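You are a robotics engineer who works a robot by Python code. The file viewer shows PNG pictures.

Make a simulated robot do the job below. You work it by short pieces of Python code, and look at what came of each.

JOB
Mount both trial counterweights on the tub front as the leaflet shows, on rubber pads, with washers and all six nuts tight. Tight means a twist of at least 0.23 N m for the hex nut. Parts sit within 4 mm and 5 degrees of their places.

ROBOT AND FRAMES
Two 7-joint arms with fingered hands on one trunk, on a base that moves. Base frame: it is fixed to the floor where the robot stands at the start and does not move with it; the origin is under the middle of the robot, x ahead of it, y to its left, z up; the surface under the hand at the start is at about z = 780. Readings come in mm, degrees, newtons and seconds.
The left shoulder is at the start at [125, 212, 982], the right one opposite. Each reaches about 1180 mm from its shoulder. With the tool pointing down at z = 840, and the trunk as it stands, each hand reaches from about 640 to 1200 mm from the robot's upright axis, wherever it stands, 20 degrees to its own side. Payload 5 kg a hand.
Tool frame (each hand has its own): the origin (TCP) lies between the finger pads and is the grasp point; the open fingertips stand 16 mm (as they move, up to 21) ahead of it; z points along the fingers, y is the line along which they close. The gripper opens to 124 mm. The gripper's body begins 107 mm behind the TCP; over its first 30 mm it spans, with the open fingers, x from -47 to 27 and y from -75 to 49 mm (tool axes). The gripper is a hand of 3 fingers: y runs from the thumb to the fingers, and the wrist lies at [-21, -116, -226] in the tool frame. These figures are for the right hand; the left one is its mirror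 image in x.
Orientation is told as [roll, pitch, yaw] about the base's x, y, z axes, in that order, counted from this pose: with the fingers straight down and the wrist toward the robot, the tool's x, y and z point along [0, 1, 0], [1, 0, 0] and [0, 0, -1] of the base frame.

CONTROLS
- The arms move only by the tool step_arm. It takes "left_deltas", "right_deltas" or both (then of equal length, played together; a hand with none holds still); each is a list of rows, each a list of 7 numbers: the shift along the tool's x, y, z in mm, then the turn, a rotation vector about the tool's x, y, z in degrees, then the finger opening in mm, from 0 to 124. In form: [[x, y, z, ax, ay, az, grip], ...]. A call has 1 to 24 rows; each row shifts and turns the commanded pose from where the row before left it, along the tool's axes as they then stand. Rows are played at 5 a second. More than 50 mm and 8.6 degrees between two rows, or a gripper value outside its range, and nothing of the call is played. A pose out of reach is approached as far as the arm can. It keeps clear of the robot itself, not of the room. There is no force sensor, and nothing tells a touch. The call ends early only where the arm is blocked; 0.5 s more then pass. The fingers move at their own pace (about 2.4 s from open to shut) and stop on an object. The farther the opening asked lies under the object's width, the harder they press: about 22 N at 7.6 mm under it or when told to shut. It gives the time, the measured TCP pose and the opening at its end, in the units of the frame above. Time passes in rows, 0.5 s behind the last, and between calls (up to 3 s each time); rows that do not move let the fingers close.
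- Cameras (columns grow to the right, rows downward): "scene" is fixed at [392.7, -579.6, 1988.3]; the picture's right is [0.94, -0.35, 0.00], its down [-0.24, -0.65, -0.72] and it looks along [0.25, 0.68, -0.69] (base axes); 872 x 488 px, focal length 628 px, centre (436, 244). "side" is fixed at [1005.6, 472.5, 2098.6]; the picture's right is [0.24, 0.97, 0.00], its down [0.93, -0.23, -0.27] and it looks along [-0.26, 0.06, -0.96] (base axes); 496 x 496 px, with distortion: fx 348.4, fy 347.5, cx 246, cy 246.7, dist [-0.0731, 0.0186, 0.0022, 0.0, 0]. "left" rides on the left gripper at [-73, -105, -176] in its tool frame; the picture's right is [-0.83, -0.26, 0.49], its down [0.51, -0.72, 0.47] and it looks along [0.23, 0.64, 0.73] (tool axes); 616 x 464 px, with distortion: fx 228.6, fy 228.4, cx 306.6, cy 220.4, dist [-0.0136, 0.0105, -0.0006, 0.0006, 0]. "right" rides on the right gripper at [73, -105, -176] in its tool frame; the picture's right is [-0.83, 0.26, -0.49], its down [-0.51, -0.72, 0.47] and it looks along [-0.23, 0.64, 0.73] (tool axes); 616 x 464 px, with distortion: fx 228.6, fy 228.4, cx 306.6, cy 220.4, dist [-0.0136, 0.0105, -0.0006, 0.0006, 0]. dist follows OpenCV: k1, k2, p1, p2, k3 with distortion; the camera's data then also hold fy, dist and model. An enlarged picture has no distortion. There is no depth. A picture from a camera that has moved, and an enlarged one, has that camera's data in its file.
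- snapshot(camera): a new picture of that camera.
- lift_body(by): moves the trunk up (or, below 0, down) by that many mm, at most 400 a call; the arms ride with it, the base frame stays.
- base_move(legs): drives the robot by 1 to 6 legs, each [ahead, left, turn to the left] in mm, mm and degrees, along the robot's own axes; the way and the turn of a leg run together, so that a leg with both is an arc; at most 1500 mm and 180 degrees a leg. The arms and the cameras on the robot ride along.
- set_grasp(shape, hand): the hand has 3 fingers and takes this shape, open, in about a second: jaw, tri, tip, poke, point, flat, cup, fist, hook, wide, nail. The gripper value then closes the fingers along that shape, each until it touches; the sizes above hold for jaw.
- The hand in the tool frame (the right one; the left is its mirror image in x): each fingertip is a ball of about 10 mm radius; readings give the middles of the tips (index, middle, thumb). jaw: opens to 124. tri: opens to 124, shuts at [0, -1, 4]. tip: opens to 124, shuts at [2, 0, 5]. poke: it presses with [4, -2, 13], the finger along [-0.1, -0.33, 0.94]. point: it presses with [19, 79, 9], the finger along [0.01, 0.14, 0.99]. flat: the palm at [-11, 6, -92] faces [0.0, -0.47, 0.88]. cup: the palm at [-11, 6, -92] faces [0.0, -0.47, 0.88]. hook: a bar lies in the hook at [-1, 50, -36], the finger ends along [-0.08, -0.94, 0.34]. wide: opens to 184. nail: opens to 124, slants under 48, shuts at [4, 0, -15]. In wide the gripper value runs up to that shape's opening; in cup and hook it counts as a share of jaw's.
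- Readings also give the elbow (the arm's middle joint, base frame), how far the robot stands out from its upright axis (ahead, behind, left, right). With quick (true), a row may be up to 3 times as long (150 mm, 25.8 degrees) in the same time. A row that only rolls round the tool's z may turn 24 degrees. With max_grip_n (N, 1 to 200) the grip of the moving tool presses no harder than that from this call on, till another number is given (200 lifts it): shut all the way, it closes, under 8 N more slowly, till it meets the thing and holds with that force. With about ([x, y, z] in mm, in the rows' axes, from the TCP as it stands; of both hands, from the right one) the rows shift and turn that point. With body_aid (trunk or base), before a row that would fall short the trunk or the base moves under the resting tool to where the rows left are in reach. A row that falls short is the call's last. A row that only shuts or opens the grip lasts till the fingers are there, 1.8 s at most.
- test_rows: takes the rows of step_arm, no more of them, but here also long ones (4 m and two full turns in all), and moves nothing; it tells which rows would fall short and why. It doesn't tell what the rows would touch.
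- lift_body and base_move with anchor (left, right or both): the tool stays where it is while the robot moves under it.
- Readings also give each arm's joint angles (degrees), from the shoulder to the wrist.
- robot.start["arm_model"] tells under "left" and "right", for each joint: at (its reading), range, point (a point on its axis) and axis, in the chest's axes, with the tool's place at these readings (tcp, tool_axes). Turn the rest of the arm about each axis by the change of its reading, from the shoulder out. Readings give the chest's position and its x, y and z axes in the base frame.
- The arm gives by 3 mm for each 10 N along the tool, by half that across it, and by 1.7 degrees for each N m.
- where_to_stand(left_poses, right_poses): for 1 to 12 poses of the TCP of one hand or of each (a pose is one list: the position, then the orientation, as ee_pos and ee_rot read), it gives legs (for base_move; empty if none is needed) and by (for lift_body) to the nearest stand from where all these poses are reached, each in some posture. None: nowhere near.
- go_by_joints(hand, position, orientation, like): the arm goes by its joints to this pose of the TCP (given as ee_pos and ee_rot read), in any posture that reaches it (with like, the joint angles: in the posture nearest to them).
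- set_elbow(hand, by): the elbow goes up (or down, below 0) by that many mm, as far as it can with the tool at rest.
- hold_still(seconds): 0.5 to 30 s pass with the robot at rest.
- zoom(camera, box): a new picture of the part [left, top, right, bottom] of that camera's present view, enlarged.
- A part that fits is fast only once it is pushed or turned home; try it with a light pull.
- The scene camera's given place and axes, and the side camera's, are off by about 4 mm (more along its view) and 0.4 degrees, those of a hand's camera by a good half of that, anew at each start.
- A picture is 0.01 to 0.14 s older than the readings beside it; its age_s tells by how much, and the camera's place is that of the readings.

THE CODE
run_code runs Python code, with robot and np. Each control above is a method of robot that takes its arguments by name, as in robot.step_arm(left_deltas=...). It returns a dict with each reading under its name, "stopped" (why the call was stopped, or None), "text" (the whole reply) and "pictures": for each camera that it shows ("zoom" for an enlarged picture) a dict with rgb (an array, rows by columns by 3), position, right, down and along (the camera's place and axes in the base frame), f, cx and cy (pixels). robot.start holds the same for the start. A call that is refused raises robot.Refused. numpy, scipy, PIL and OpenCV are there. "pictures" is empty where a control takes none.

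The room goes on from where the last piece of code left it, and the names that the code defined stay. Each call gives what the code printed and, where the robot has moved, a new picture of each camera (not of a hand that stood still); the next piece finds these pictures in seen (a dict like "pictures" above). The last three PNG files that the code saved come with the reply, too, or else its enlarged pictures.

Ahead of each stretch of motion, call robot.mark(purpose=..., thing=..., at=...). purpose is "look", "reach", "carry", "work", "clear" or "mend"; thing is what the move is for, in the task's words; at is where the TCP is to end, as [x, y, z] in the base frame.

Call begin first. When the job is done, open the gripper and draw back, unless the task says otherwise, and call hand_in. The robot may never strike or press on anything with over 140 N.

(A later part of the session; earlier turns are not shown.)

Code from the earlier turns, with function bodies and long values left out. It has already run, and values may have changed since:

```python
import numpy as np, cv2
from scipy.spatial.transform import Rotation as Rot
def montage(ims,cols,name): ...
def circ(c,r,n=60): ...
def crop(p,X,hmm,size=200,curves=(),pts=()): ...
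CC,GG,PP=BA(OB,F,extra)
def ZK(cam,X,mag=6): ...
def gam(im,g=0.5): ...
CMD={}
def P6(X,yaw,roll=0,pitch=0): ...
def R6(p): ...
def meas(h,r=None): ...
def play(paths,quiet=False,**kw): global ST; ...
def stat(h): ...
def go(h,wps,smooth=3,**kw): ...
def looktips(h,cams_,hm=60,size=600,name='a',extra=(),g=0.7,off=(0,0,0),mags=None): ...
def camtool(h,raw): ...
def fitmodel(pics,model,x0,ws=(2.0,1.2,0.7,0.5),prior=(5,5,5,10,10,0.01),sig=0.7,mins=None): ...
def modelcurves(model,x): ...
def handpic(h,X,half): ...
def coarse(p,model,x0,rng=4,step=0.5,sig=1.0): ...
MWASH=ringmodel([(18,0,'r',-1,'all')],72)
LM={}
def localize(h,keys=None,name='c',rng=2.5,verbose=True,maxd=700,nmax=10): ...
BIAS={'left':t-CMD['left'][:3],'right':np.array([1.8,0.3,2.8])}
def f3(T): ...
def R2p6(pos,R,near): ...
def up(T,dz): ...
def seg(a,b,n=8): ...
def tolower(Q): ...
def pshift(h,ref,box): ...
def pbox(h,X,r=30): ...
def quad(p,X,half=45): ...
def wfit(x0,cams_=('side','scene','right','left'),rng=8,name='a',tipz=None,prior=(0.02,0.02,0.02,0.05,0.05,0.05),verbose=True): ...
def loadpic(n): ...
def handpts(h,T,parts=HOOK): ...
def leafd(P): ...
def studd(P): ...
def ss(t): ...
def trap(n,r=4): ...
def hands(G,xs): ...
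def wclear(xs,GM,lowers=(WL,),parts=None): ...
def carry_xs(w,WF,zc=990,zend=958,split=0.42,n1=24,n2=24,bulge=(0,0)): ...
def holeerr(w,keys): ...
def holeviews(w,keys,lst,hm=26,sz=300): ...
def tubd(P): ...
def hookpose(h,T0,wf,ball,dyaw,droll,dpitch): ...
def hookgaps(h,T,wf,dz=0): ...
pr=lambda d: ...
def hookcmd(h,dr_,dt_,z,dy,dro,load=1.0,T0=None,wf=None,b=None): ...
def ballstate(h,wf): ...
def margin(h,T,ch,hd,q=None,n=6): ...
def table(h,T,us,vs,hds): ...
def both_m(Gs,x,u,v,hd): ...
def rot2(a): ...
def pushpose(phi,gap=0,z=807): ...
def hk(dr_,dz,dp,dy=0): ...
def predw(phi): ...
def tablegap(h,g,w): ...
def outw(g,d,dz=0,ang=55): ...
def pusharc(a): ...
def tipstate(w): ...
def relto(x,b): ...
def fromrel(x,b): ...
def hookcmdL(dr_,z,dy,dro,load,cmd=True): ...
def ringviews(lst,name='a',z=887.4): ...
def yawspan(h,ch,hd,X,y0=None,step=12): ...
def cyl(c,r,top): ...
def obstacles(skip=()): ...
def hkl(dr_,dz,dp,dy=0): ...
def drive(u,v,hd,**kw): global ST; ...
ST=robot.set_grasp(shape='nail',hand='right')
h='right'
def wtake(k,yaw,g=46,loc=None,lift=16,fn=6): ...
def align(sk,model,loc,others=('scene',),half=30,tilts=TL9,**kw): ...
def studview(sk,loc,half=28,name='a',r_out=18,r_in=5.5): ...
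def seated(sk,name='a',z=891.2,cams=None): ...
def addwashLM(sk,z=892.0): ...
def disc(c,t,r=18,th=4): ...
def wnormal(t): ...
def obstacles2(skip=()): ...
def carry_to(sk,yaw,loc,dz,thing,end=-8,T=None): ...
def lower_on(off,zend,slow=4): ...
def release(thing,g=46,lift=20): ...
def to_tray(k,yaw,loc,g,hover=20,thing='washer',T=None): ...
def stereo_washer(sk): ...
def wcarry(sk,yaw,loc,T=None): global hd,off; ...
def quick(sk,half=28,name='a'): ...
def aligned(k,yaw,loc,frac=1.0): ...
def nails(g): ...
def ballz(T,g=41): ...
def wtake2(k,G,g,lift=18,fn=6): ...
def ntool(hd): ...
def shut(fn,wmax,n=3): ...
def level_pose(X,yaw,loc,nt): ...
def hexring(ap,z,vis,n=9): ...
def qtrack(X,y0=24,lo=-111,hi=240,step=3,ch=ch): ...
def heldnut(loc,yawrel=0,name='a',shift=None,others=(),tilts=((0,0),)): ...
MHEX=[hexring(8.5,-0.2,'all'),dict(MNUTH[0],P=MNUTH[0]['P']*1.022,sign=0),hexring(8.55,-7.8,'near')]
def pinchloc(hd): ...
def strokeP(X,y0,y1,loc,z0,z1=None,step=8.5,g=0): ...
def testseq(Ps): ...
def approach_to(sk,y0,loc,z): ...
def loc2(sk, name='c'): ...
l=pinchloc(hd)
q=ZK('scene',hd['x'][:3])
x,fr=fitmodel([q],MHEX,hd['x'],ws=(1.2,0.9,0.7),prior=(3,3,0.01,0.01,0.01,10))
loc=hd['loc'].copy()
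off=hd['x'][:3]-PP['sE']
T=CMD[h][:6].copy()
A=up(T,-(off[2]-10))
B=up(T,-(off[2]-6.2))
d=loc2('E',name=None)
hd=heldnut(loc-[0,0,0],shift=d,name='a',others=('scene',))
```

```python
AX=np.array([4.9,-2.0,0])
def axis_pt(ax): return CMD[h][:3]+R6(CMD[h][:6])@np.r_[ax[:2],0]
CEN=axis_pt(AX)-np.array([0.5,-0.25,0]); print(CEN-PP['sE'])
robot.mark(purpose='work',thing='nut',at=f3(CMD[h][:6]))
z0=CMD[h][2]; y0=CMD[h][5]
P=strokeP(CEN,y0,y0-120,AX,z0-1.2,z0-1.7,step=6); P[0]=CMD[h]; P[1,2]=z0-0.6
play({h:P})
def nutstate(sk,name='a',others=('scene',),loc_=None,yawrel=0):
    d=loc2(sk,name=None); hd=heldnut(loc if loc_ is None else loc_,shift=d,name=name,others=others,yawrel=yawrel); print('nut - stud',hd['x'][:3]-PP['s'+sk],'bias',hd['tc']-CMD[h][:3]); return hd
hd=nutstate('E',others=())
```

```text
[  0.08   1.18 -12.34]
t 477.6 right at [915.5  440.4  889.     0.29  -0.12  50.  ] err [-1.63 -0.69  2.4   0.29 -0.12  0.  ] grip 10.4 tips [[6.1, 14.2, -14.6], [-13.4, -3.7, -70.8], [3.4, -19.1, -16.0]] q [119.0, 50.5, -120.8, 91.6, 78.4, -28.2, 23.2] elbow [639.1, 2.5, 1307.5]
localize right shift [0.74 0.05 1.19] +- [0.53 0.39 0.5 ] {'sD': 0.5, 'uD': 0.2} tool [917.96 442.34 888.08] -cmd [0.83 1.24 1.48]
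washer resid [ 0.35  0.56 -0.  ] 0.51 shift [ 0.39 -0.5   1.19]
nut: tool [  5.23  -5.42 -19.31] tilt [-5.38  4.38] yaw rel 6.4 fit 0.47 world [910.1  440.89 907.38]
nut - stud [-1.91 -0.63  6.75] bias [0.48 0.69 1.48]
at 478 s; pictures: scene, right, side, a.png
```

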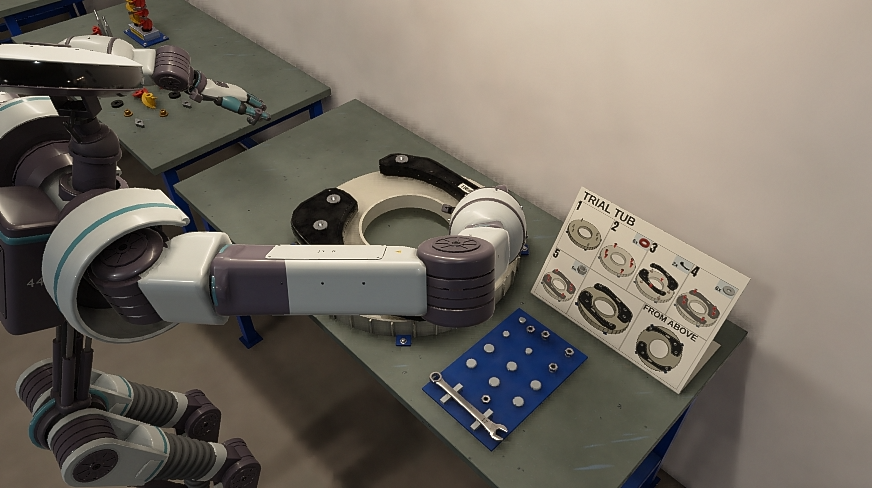

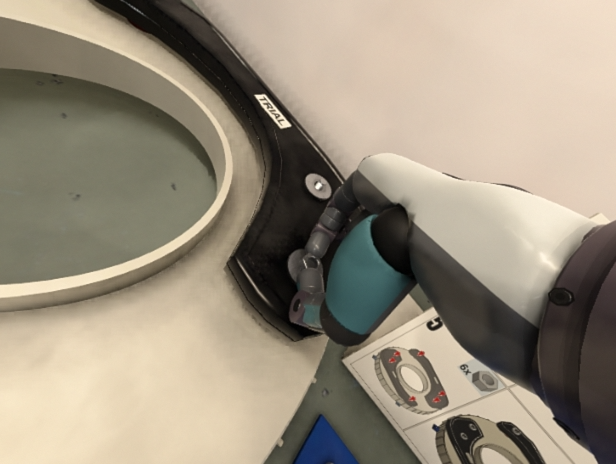

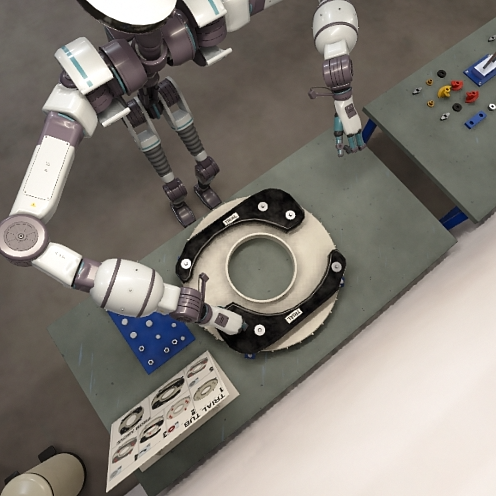

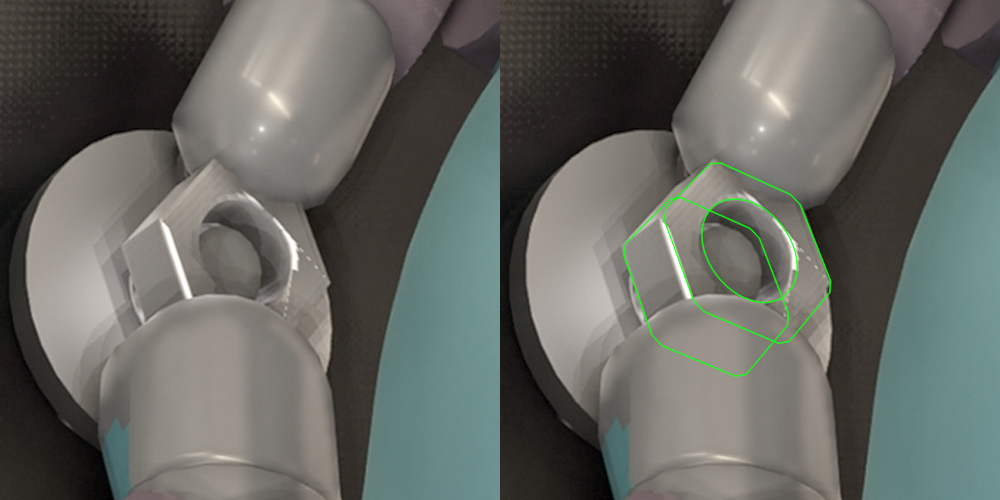

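```python
def axfit(sk,p,z0=None,yaw0=None,zr=(-2.5,8.5),model=None):
    S=PP['s'+sk]; best=None; model=MHEX if model is None else model
    y0=meas(h)[5] if yaw0 is None else yaw0
    for z in (np.arange(zr[0],zr[1],1.0) if z0 is None else (z0-0.8,z0,z0+0.8)):
        for dy in (-20,-10,0,10,20,30):
            x,fr=fitmodel([p],model,np.r_[S+[0,0,z],0,0,y0+dy],ws=(0.9,0.6,0.5),prior=(0.1,0.1,3,0.001,0.001,10))
            if best is None or fr>best[1]: best=(x,fr)
    return best
p=hd['p']; x,fr=axfit('E',p); print(x[:3]-PP['sE'],x[5],fr, hd['Rc'].T@(x[:3]-hd['tc']))
S=PP['sE']
montage([gam(crop(p,x[:3],16,700)[0],0.8),gam(crop(p,x[:3],16,700,modelcurves(MHEX,x)+[circ(S,3.9),circ(LM['uE'][0],18)])[0],0.8)],2,'a')
```

```text
[-0.01 -0.04  3.71] 59.08244572839446 0.5116279069767442 [  4.15  -3.76 -16.27]
at 478 s; pictures: a.png
```

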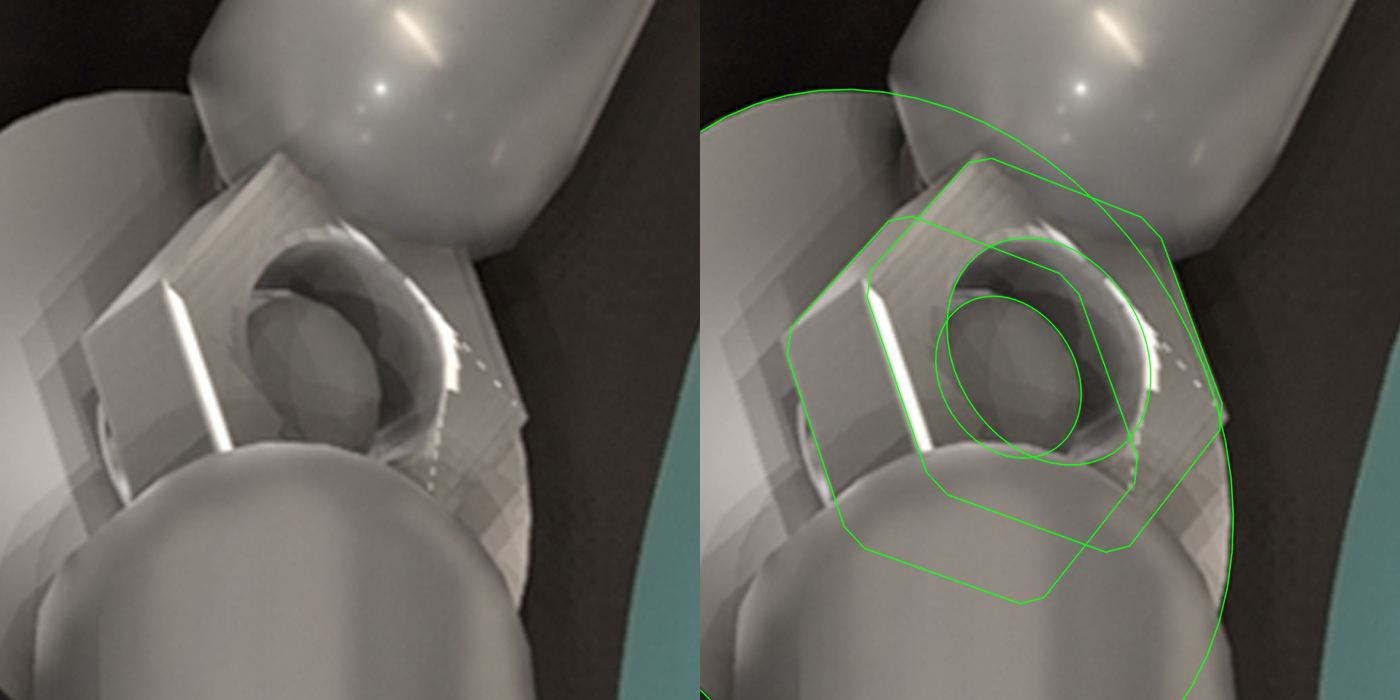

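```python
CEN=np.r_[PP['sE'][:2]+[-0.5,0.6],0]
z0=CMD[h][2]; y0=CMD[h][5]
P=strokeP(CEN,y0,y0-120,AX,z0,z0,step=7.5); P[1,:2]=(P[1,:2]+strokeP(axis_pt(AX),y0,y0-120,AX,z0,z0,step=7.5)[1,:2])/2; P[0]=CMD[h]
play({h:P})
def nutz(sk,name='a',z0=None,zr=(-2.5,8.5)):
    d=loc2(sk,name=None); S=PP['s'+sk]; p,raw=handpic(h,S+[0,0,2],20); p['position']=p['position']+d; tc,Rc=camtool(h,raw); tc=tc+d
    x,fr=axfit(sk,p,z0,zr=zr); l=Rc.T@(x[:3]-tc)
    print('nut dz %.2f yaw %.1f rel %.1f fit %.2f'%(x[2]-S[2],x[5]%60,(x[5]-meas(h)[5]+30)%60-30,fr),'loc',l.round(1),'bias',(tc-CMD[h][:3]).round(1))
    if name: montage([gam(crop(p,x[:3],22,600)[0],0.8),gam(crop(p,x[:3],22,600,modelcurves(MHEX,x)+[circ(S,3.9),circ(LM['u'+sk][0],18)])[0],0.8)],2,name)
    return dict(x=x,fr=fr,loc=l,tc=tc,Rc=Rc,p=p,dz=x[2]-S[2])
nz=nutz('E')
```

```text
t 481.5 right at [906.3  438.1  888.2   -0.19  -0.07 -70.  ] err [-1.29 -0.47  1.6  -0.19 -0.07  0.  ] grip 11.0 tips [[6.1, 14.2, -13.8], [-13.4, -3.7, -70.8], [3.9, -17.9, -16.4]] q [108.6, 32.2, -105.2, 79.9, 66.8, -101.9, 142.4] elbow [677.6, 152.6, 1250.3]
localize right shift [ 0.81 -1.32  0.98] +- [0.15 0.2  0.35] {'sD': 0.5, 'n4': 5.4} tool [908.87 437.64 888.3 ] -cmd [ 1.29 -0.93  1.7 ]
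washer resid [ 0.02  0.2  -0.  ] 0.53 shift [ 0.79 -1.52  0.98]
nut dz 3.28 yaw 52.6 rel 2.6 fit 0.54 loc [  4.6  -2.7 -15.6] bias [ 1.3 -1.1  1.7]
at 481 s; pictures: scene, right, side, a.png
```

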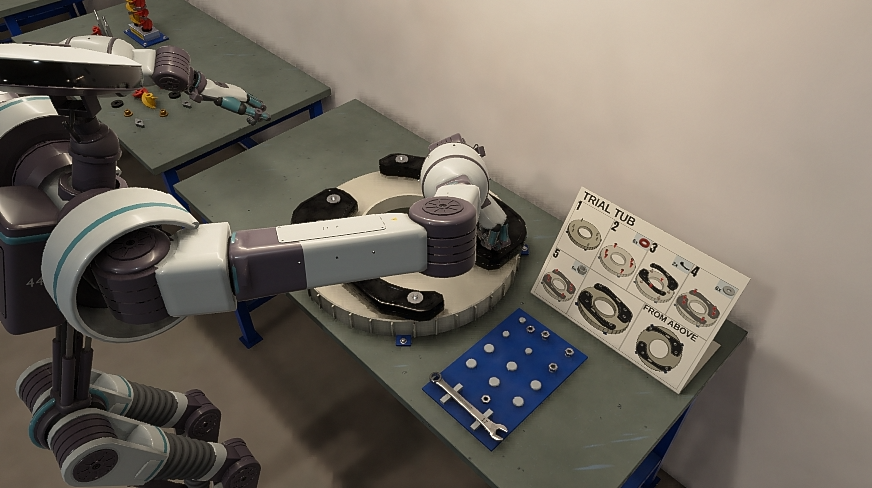

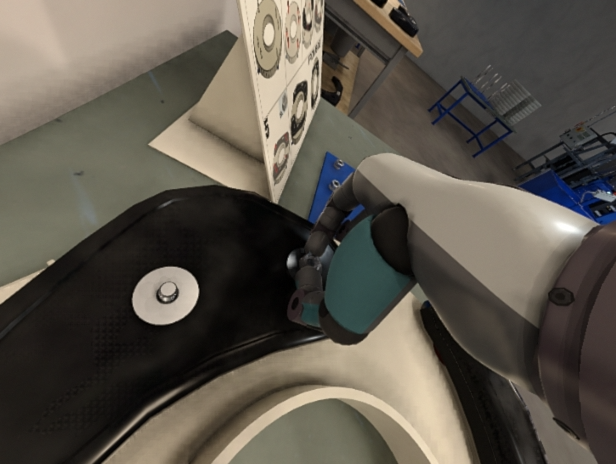

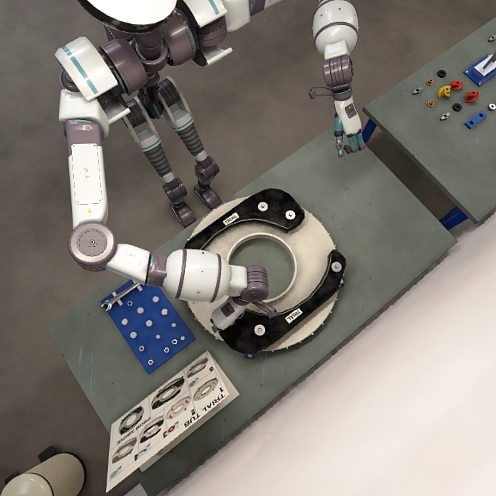

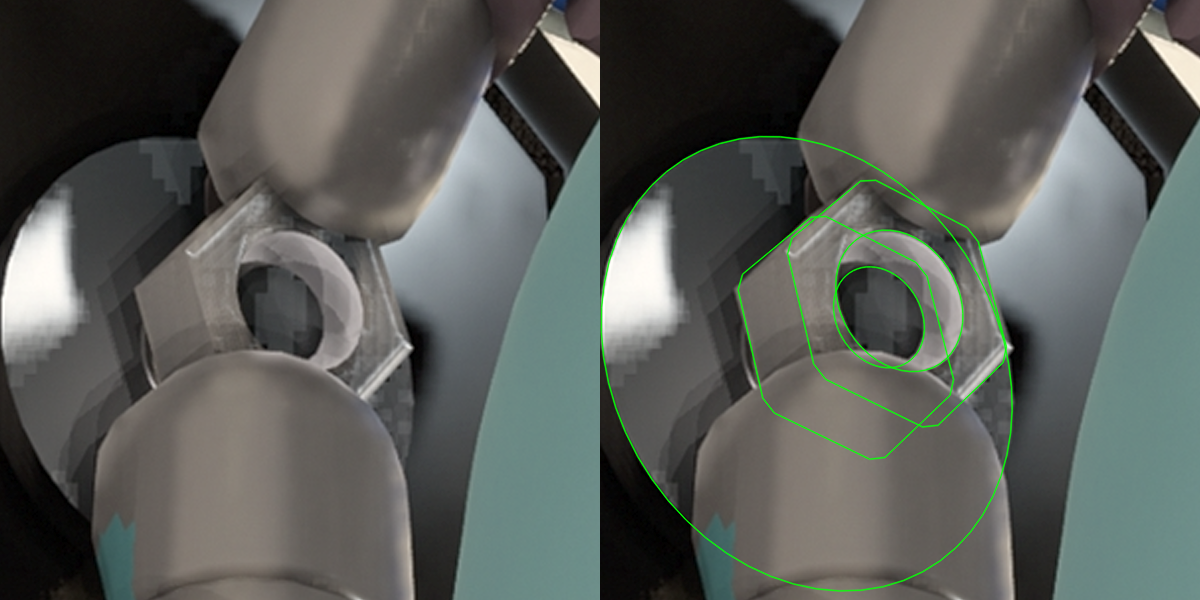

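```python
def ease(n,ramp=2):
    v=np.ones(n)
    for i in range(ramp): v[i]=v[-1-i]=(i+1)/(ramp+1)
    return np.r_[0,np.cumsum(v)/v.sum()]
def spin(cen,ys,zs,gs,ax=None):
    ax=AX if ax is None else ax; out=[]
    for y,z,g in zip(ys,zs,gs):
        T=P6([0,0,0],y); T[:3]=np.r_[cen[:2],0]-R6(T)@np.r_[ax[:2],0]; T[2]=z; out.append(np.r_[T,g])
    return np.array(out)
def windback(cen,y1,z1,g=27,rate=20,hop=4):
    y0=CMD[h][5]; z0=CMD[h][2]; n=int(np.ceil(abs(y1-y0)/rate))+2; s=ease(n)
    zs=z0+(z1-z0)*s+hop*np.minimum(1,np.minimum(np.arange(n+1),n-np.arange(n+1))/2)
    P=spin(cen,y0+(y1-y0)*s,zs,[g]*(n+1)); O=CMD[h].copy(); O[6]=g
    P=np.vstack([CMD[h],O,P[1:]]); play({h:P})
ZRUN=887.0
try:
    windback(CEN,172,ZRUN)
except robot.Refused as e:
    print('refused',e, CMD[h])
else:
    nz=nutz('E')
```

```text
refused row 3 steps farther than a row can; nothing moved [907.59 438.57 886.6    0.     0.   -70.     0.  ]
at 481 s; pictures: scene, side
```

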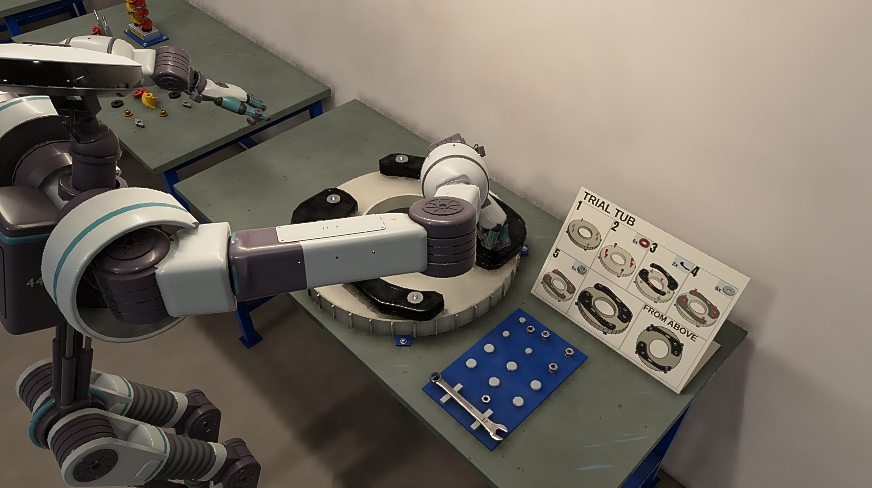

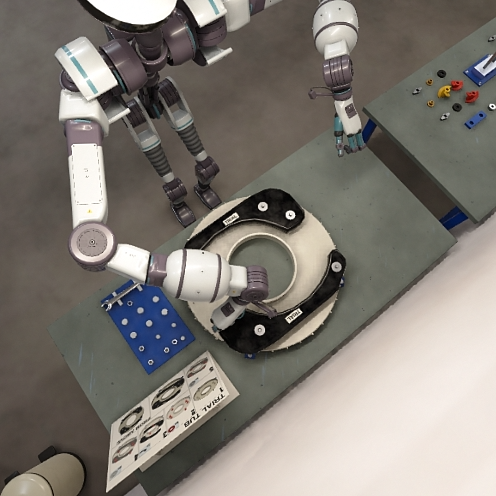

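```python
def apply_rows(RW,about):
    T=CMD[h][:6].copy(); t=T[:3].copy(); R=R6(T); a=np.array(about,float); yaw=T[5]
    for r_ in RW:
        c=t+R@(a+np.array(r_[:3])); R=R@Rot.from_rotvec(np.radians(r_[3:6])).as_matrix(); t=c-R@a; yaw-=r_[5]
    return np.r_[R2p6(t,R,yaw),RW[-1][6]]
def roll_call(RW,about,quiet=False,**kw):
    global ST
    RW=[[float(v) for v in r_] for r_ in RW]; new=apply_rows(RW,about)
    r=robot.step_arm(**{h+'_deltas':RW},about=[float(v) for v in about],**kw); ST=r
    if r['stopped']: print('STOPPED',r['stopped']); print(r['text'][:600]); raise RuntimeError('stopped')
    CMD[h][:]=new
    if not quiet: stat(h)
def windback(cen,y1,z1,g=27,rate=20,hop=3,quiet=False):
    y0=CMD[h][5]; D=y1-y0-16; n=int(np.ceil(D/rate))+1; w=np.ones(n); w[0]=w[-1]=0.7; w*=D/w.sum()
    RW=[[0,0,0,0,0,0,g],[0,0,-hop,0,0,-8,g]]+[[0,0,0,0,0,-a,g] for a in w]
    Q=apply_rows(RW,AX); R=R6(Q[:6]); c=Q[:3]+R@AX
    dl=R.T@(np.r_[cen[:2],z1]-c); RW.append([*dl,0,0,-8,g])
    roll_call(RW,AX,quiet=quiet)
try:
    windback(CEN,172,ZRUN)
except robot.Refused as e:
    print('refused',e, CMD[h])
else:
    nz=nutz('E')
```

```text
t 486.4 right at [910.2  448.9  888.     0.3   -0.04 171.8 ] err [-0.01  1.64  1.    0.3  -0.04 -0.2 ] grip 26.8 tips [[5.6, 24.5, -14.2], [-12.3, -3.6, -57.1], [2.7, -23.1, -15.9]] q [101.4, 26.5, -90.7, 43.3, 115.0, -103.6, -131.2] elbow [672.8, 200.4, 1202.3]
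localize right shift [-0.26 -0.76 -0.63] +- [0.12 0.11 0.14] {'sD': 0.6, 'uD': 0.7, 'n3': 1.6, 'sF': 2.2, 'uF': 1.9} tool [908.82 447.61 887.63] -cmd [-1.39  0.35  0.63]
washer resid [ 0.1   0.54 -0.  ] 0.6 shift [-0.36 -1.3  -0.63]
nut dz 3.26 yaw 56.4 rel 4.6 fit 0.73 loc [  4.9  -4.1 -16.3] bias [-1.5 -0.2  0.6]
at 486 s; pictures: scene, right, side, a.png
```

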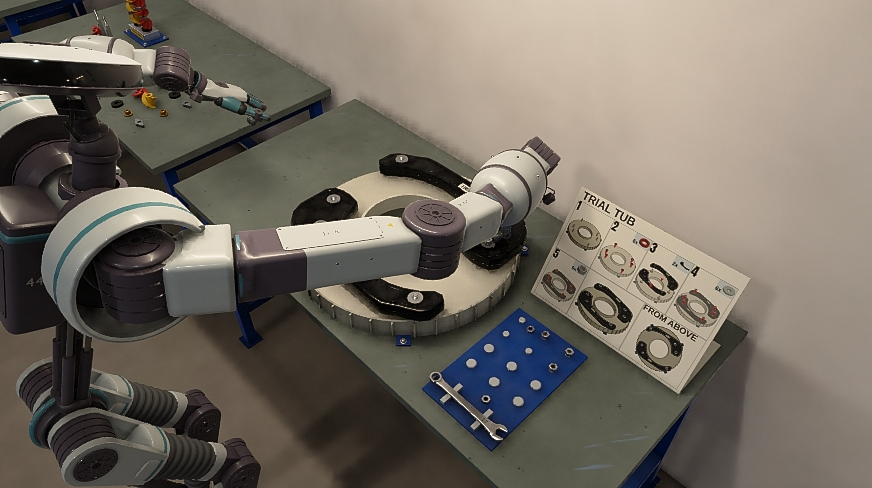

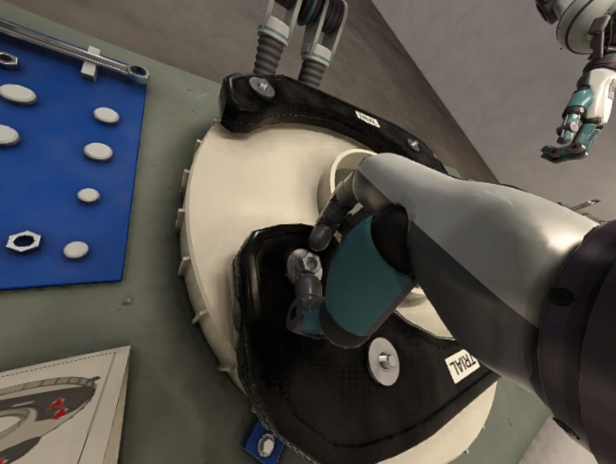

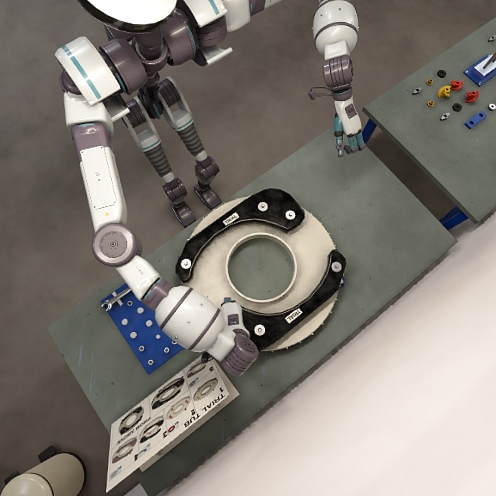

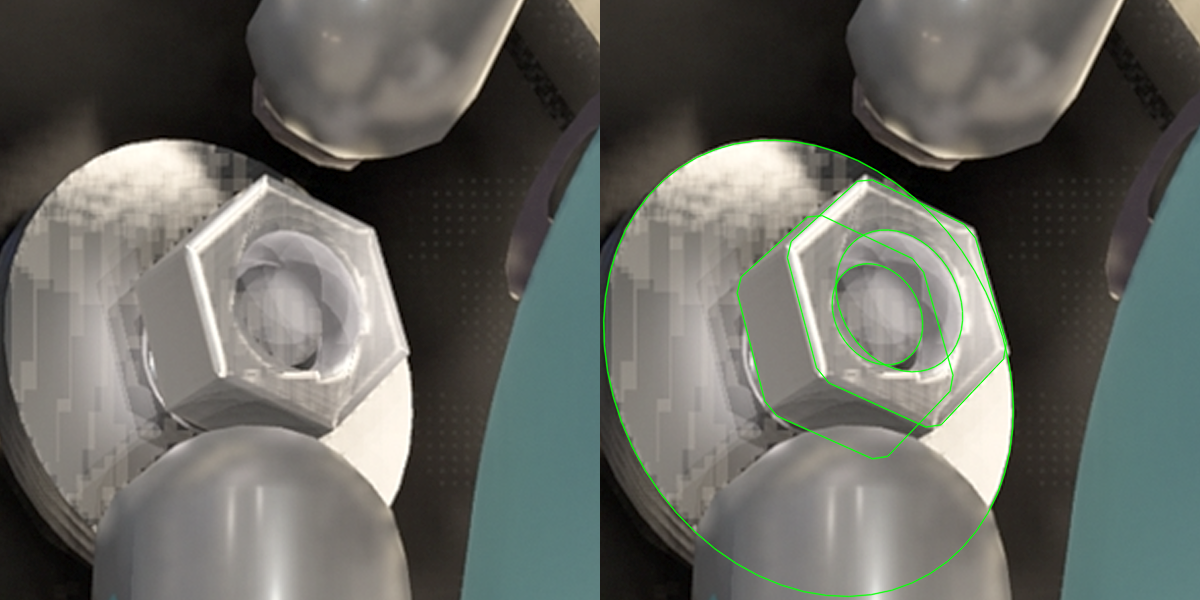

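```python
def stroke(D,fn=10,n=None,quiet=False,shut_=True):
    n=n or min(23,int(np.ceil(D/10.6))+1); w=np.ones(n); w[0]=w[-1]=0.6; w*=D/w.sum()
    RW=([[0,0,0,0,0,0,0]] if shut_ else [])+[[0,0,0,0,0,a,0] for a in w]
    roll_call(RW,AX,max_grip_n=fn,quiet=quiet)
CEN=np.r_[PP['sE'][:2]+[-0.2,0.5],0]; ZRUN=887.2
stroke(240)
nz=nutz('E',name='b',z0=2.3)
windback(CEN,172,ZRUN)
nz=nutz('E',z0=2.3)
```

```text
t 492.6 right at [908.1  437.1  888.5    0.15   0.17 -68.1 ] err [ 0.39 -1.34  1.5   0.15  0.17 -0.1 ] grip 9.4 tips [[5.7, 11.8, -14.7], [-12.8, -3.1, -71.1], [2.3, -20.4, -17.2]] q [101.5, 33.8, -93.5, 80.9, 58.0, -107.0, 137.7] elbow [670.4, 138.6, 1204.5]
localize right shift [0.39 0.37 0.01] +- [0.23 0.21 0.77] {'sD': 0.1} tool [908.03 436.81 888.19] -cmd [ 0.32 -1.63  1.19]
washer resid [-1.31  1.44 -0.  ] 0.53 shift [ 1.7  -1.07  0.01]
nut dz 2.03 yaw 59.6 rel 7.7 fit 0.54 loc [  4.8  -4.6 -14.5] bias [ 1.6 -3.1  1.2]
t 497.5 right at [909.   448.4  888.3    0.21   0.07 172.  ] err [-1.51  1.24  1.1   0.21  0.07 -0.  ] grip 29.2 tips [[4.4, 23.8, -15.4], [-13.0, -3.8, -57.0], [3.0, -23.7, -16.1]] q [102.5, 26.5, -93.4, 43.4, 117.1, -103.0, -131.7] elbow [676.5, 199.1, 1204.7]
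localize right shift [1.01 0.29 2.15] +- [0.15 0.14 0.18] {'sD': 1.3, 'n3': 1.2, 'sF': 0.4} tool [909.26 447.31 889.07] -cmd [-1.24  0.16  1.87]
washer resid [ 0.06  0.54 -0.  ] 0.61 shift [ 0.95 -0.26  2.15]
nut dz 1.98 yaw 59.9 rel 7.9 fit 0.63 loc [  4.8  -3.5 -13.6] bias [-1.3 -0.4  1.9]
at 497 s; pictures: scene, side, b.png, a.png
```

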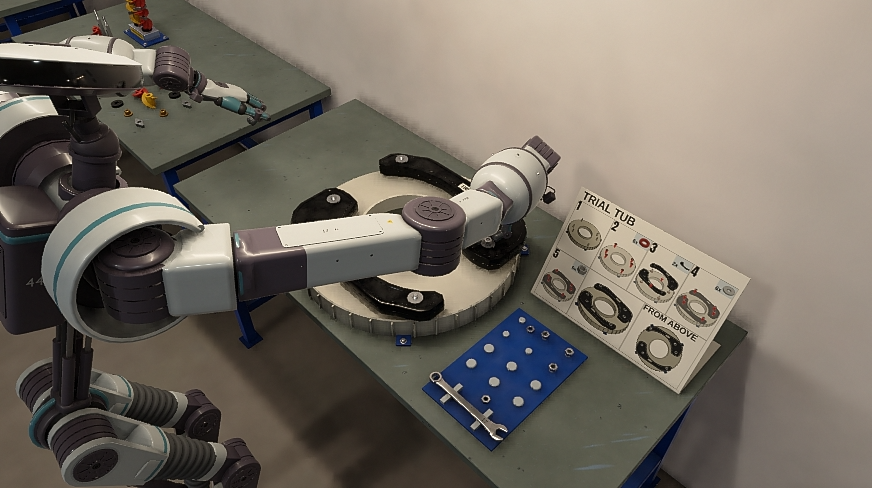

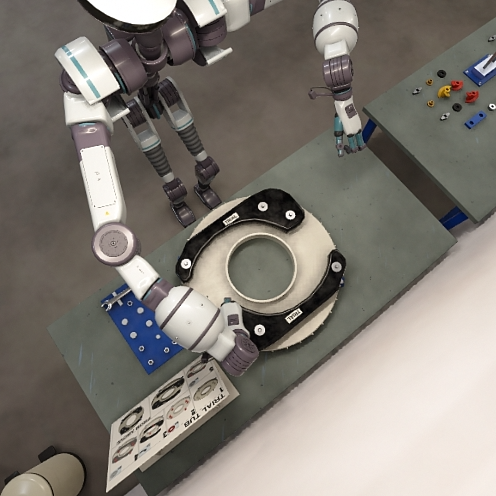

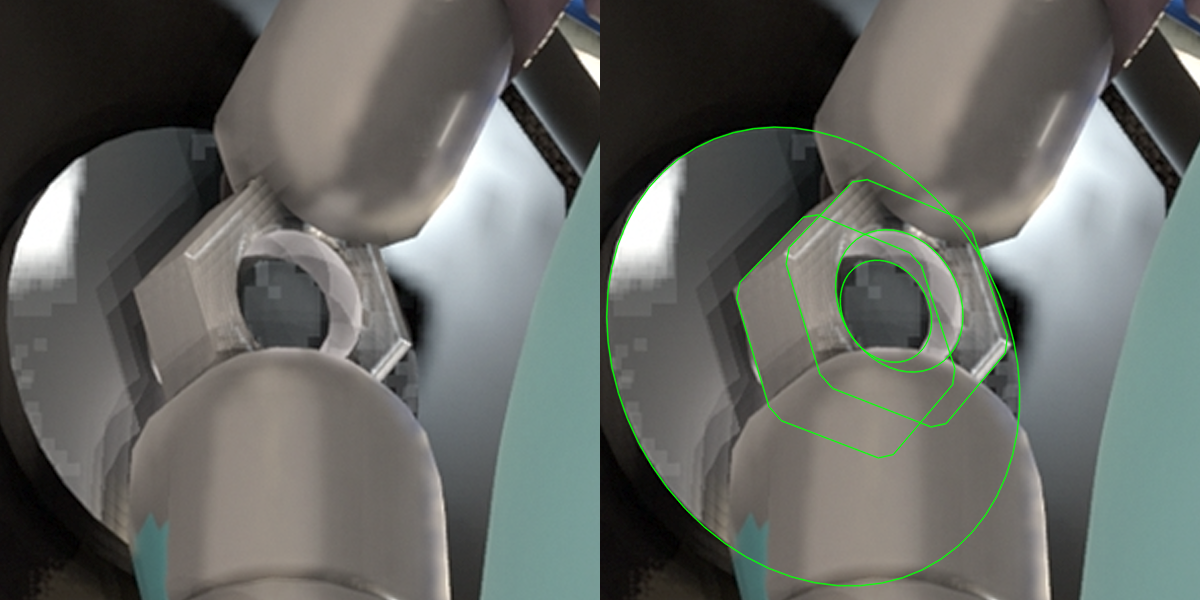

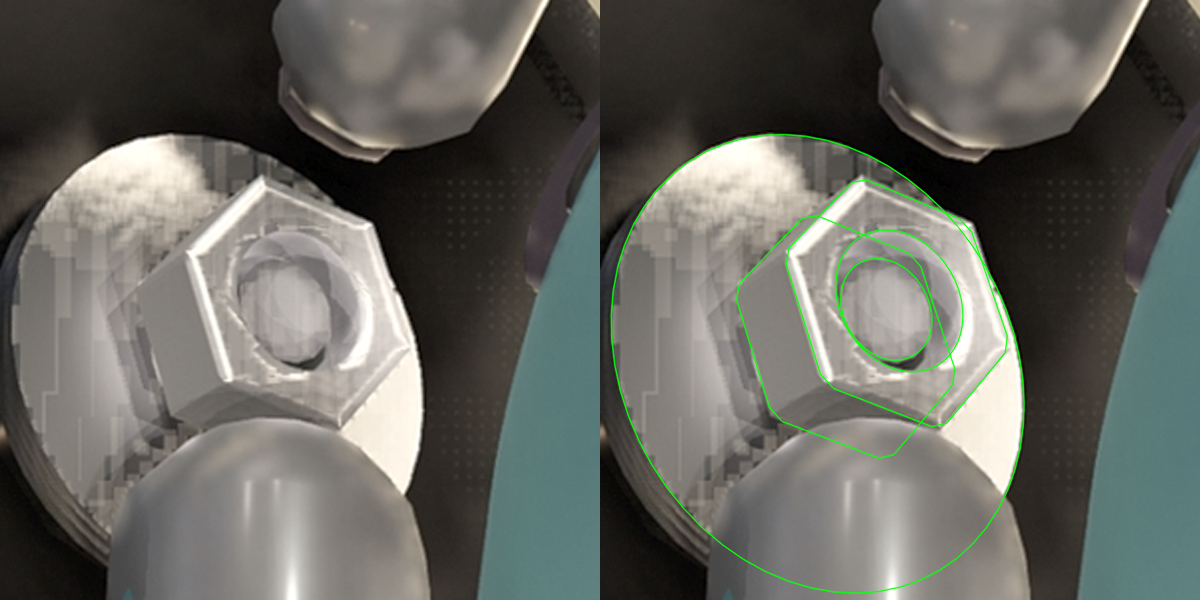

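```python
stroke(240)
AX=np.array([4.9,-0.6,0]); ZRUN=886.6
windback(CEN,176,ZRUN)
nz=nutz('E',name='b',z0=1.0)
stroke(240)
nz=nutz('E',name='a',z0=0.0)
```

```text
t 503.7 right at [908.2  438.2  888.7    0.07  -0.19 -68.  ] err [ 0.19 -0.14  1.5   0.07 -0.19 -0.  ] grip 9.8 tips [[5.9, 13.2, -14.1], [-12.1, -3.3, -70.8], [2.4, -18.5, -17.2]] q [102.4, 33.7, -95.1, 81.0, 58.8, -106.2, 138.4] elbow [670.5, 138.5, 1209.5]
t 508.6 right at [910.4  447.5  888.     0.31   0.08 176.  ] err [-1.15  0.54  1.4   0.31  0.08 -0.  ] grip 28.1 tips [[3.7, 23.8, -14.9], [-11.5, -5.1, -56.6], [3.4, -24.3, -16.1]] q [103.6, 25.4, -96.5, 42.2, 118.0, -103.9, -135.9] elbow [675.4, 206.4, 1211.2]
localize right shift [-0.73 -0.19  0.25] +- [0.12 0.1  0.14] {'uE': 2.1, 'sD': 4.1, 'n3': 3.0, 'sF': 2.1, 'uF': 2.0, 'n0': 4.3} tool [910.07 446.58 887.34] -cmd [-1.48 -0.38  0.74]
washer resid [ 0.35  0.11 -0.  ] 0.65 shift [-1.08 -0.29  0.25]
nut dz 1.19 yaw 0.1 rel 4.1 fit 0.69 loc [  4.8  -2.6 -14.5] bias [-1.8 -0.5  0.7]
t 514.7 right at [908.1  438.3  889.7    0.31  -0.18 -64.1 ] err [ 0.43 -1.04  3.1   0.31 -0.18 -0.1 ] grip 10.3 tips [[5.8, 15.1, -13.3], [-11.4, -2.0, -70.7], [3.3, -16.9, -17.0]] q [106.2, 34.2, -100.9, 82.6, 61.2, -102.0, 137.3] elbow [675.4, 139.7, 1232.2]
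localize right shift [ 1.48 -1.07  0.33] +- [0.23 0.18 0.76] {'sD': 0.4, 'uD': 0.3} tool [909.46 437.55 889.7 ] -cmd [ 1.8  -1.79  3.1 ]
washer resid [ 0.01  0.52 -0.  ] 0.44 shift [ 1.47 -1.59  0.33]
nut dz 0.12 yaw 3.4 rel 7.5 fit 0.47 loc [  4.4  -2.9 -11. ] bias [ 1.8 -2.3  3.1]
at 515 s; pictures: scene, right, side, b.png, a.png
```

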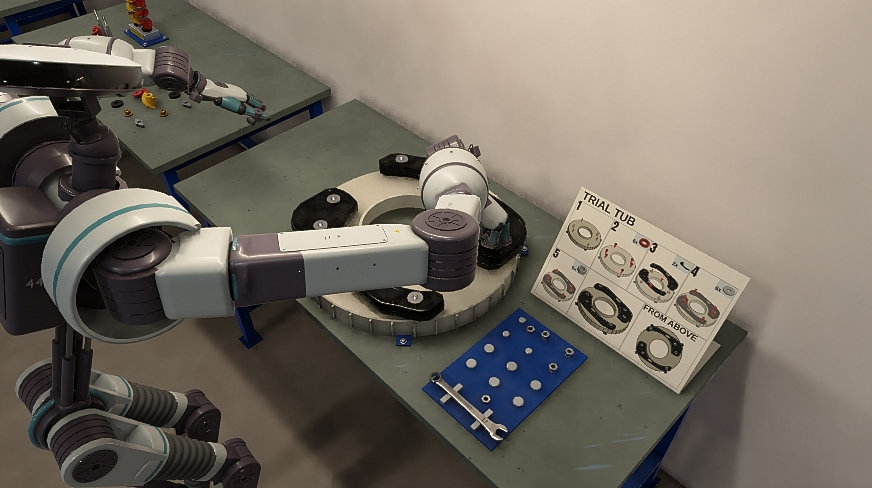

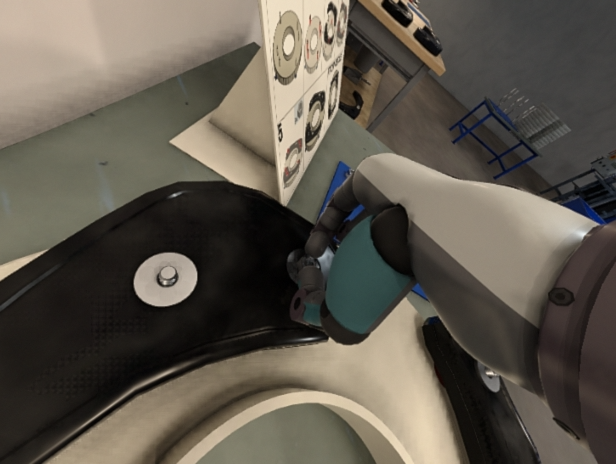

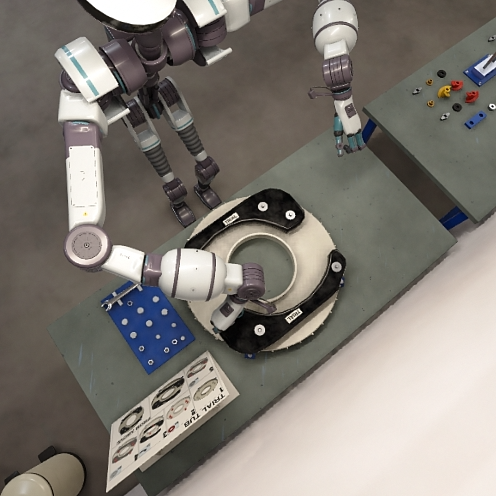

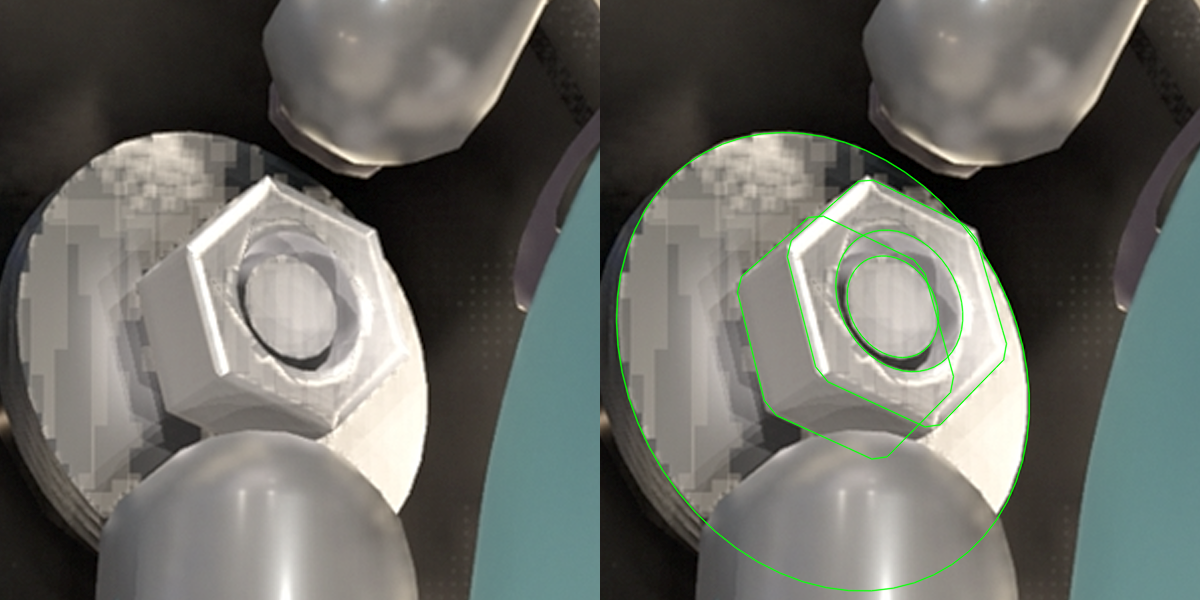

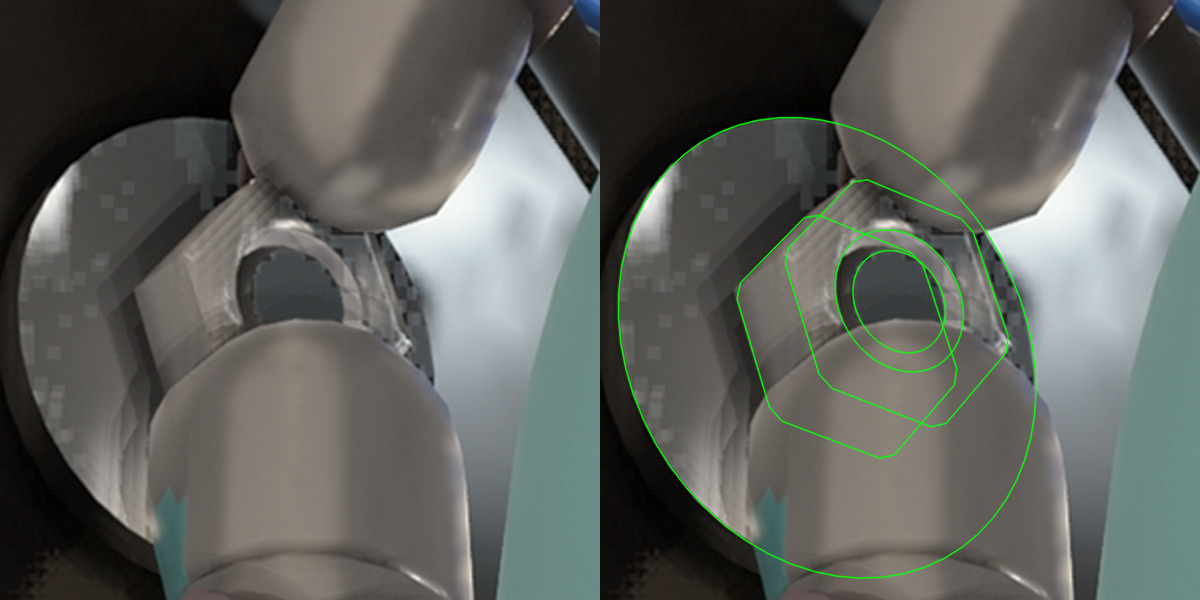

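```python
ZRUN=886.0
windback(CEN,179,ZRUN)
stroke(240)
nz=nutz('E',name='b',z0=-0.9)
windback(CEN,124,ZRUN-0.5)
nz=nutz('E',name='a',z0=-0.9)
```

```text
t 519.6 right at [910.7  448.2  886.5    0.31   0.39 179.  ] err [-0.59  1.26  0.5   0.31  0.39 -0.  ] grip 28.2 tips [[4.2, 24.2, -14.6], [-11.3, -3.5, -56.5], [2.3, -25.5, -17.1]] q [103.6, 24.8, -96.7, 41.7, 116.9, -105.2, -138.6] elbow [675.1, 213.9, 1208.3]
t 526.0 right at [908.   438.5  889.2    0.15  -0.26 -61.  ] err [ 0.19 -0.63  3.2   0.15 -0.26 -0.  ] grip 11.4 tips [[6.5, 13.5, -15.2], [-11.8, -3.3, -70.3], [2.8, -17.7, -17.3]] q [106.2, 34.7, -101.3, 83.8, 60.0, -100.8, 135.3] elbow [675.2, 131.7, 1233.6]
localize right shift [ 1.16 -0.66  1.04] +- [0.12 0.12 0.24] {'sD': 0.2, 'uD': 0.5, 'sF': 0.9} tool [909.51 437.07 889.36] -cmd [ 1.7  -2.06  3.36]
washer resid [ 0.56  0.15 -0.  ] 0.49 shift [ 0.6  -0.81  1.04]
nut dz -0.47 yaw 3.6 rel 4.6 fit 0.43 loc [  4.9  -2.6 -10.8] bias [ 1.1 -2.2  3.4]
t 530.3 right at [914.9  444.4  889.1    0.11   0.2  124.3 ] err [-0.63 -0.86  3.6   0.11  0.2   0.3 ] grip 28.4 tips [[3.6, 23.2, -13.7], [-12.1, -3.6, -57.0], [2.1, -24.5, -16.4]] q [99.8, 40.1, -88.3, 60.5, 122.6, -75.8, -89.1] elbow [660.2, 86.2, 1197.8]
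localize right shift [-0.3   0.44  0.55] +- [0.67 0.21 0.48] {'sF': 0.2} tool [912.84 445.63 887.14] -cmd [-2.69  0.37  1.64]
washer resid [-0.76 -1.06 -0.  ] 0.57 shift [0.46 1.5  0.55]
nut dz -2.74 yaw 6.7 rel 2.4 fit 0.53 loc [  3.9  -1.8 -10.8] bias [-1.9  1.4  1.6]
at 530 s; pictures: scene, right, side, b.png, a.png
```

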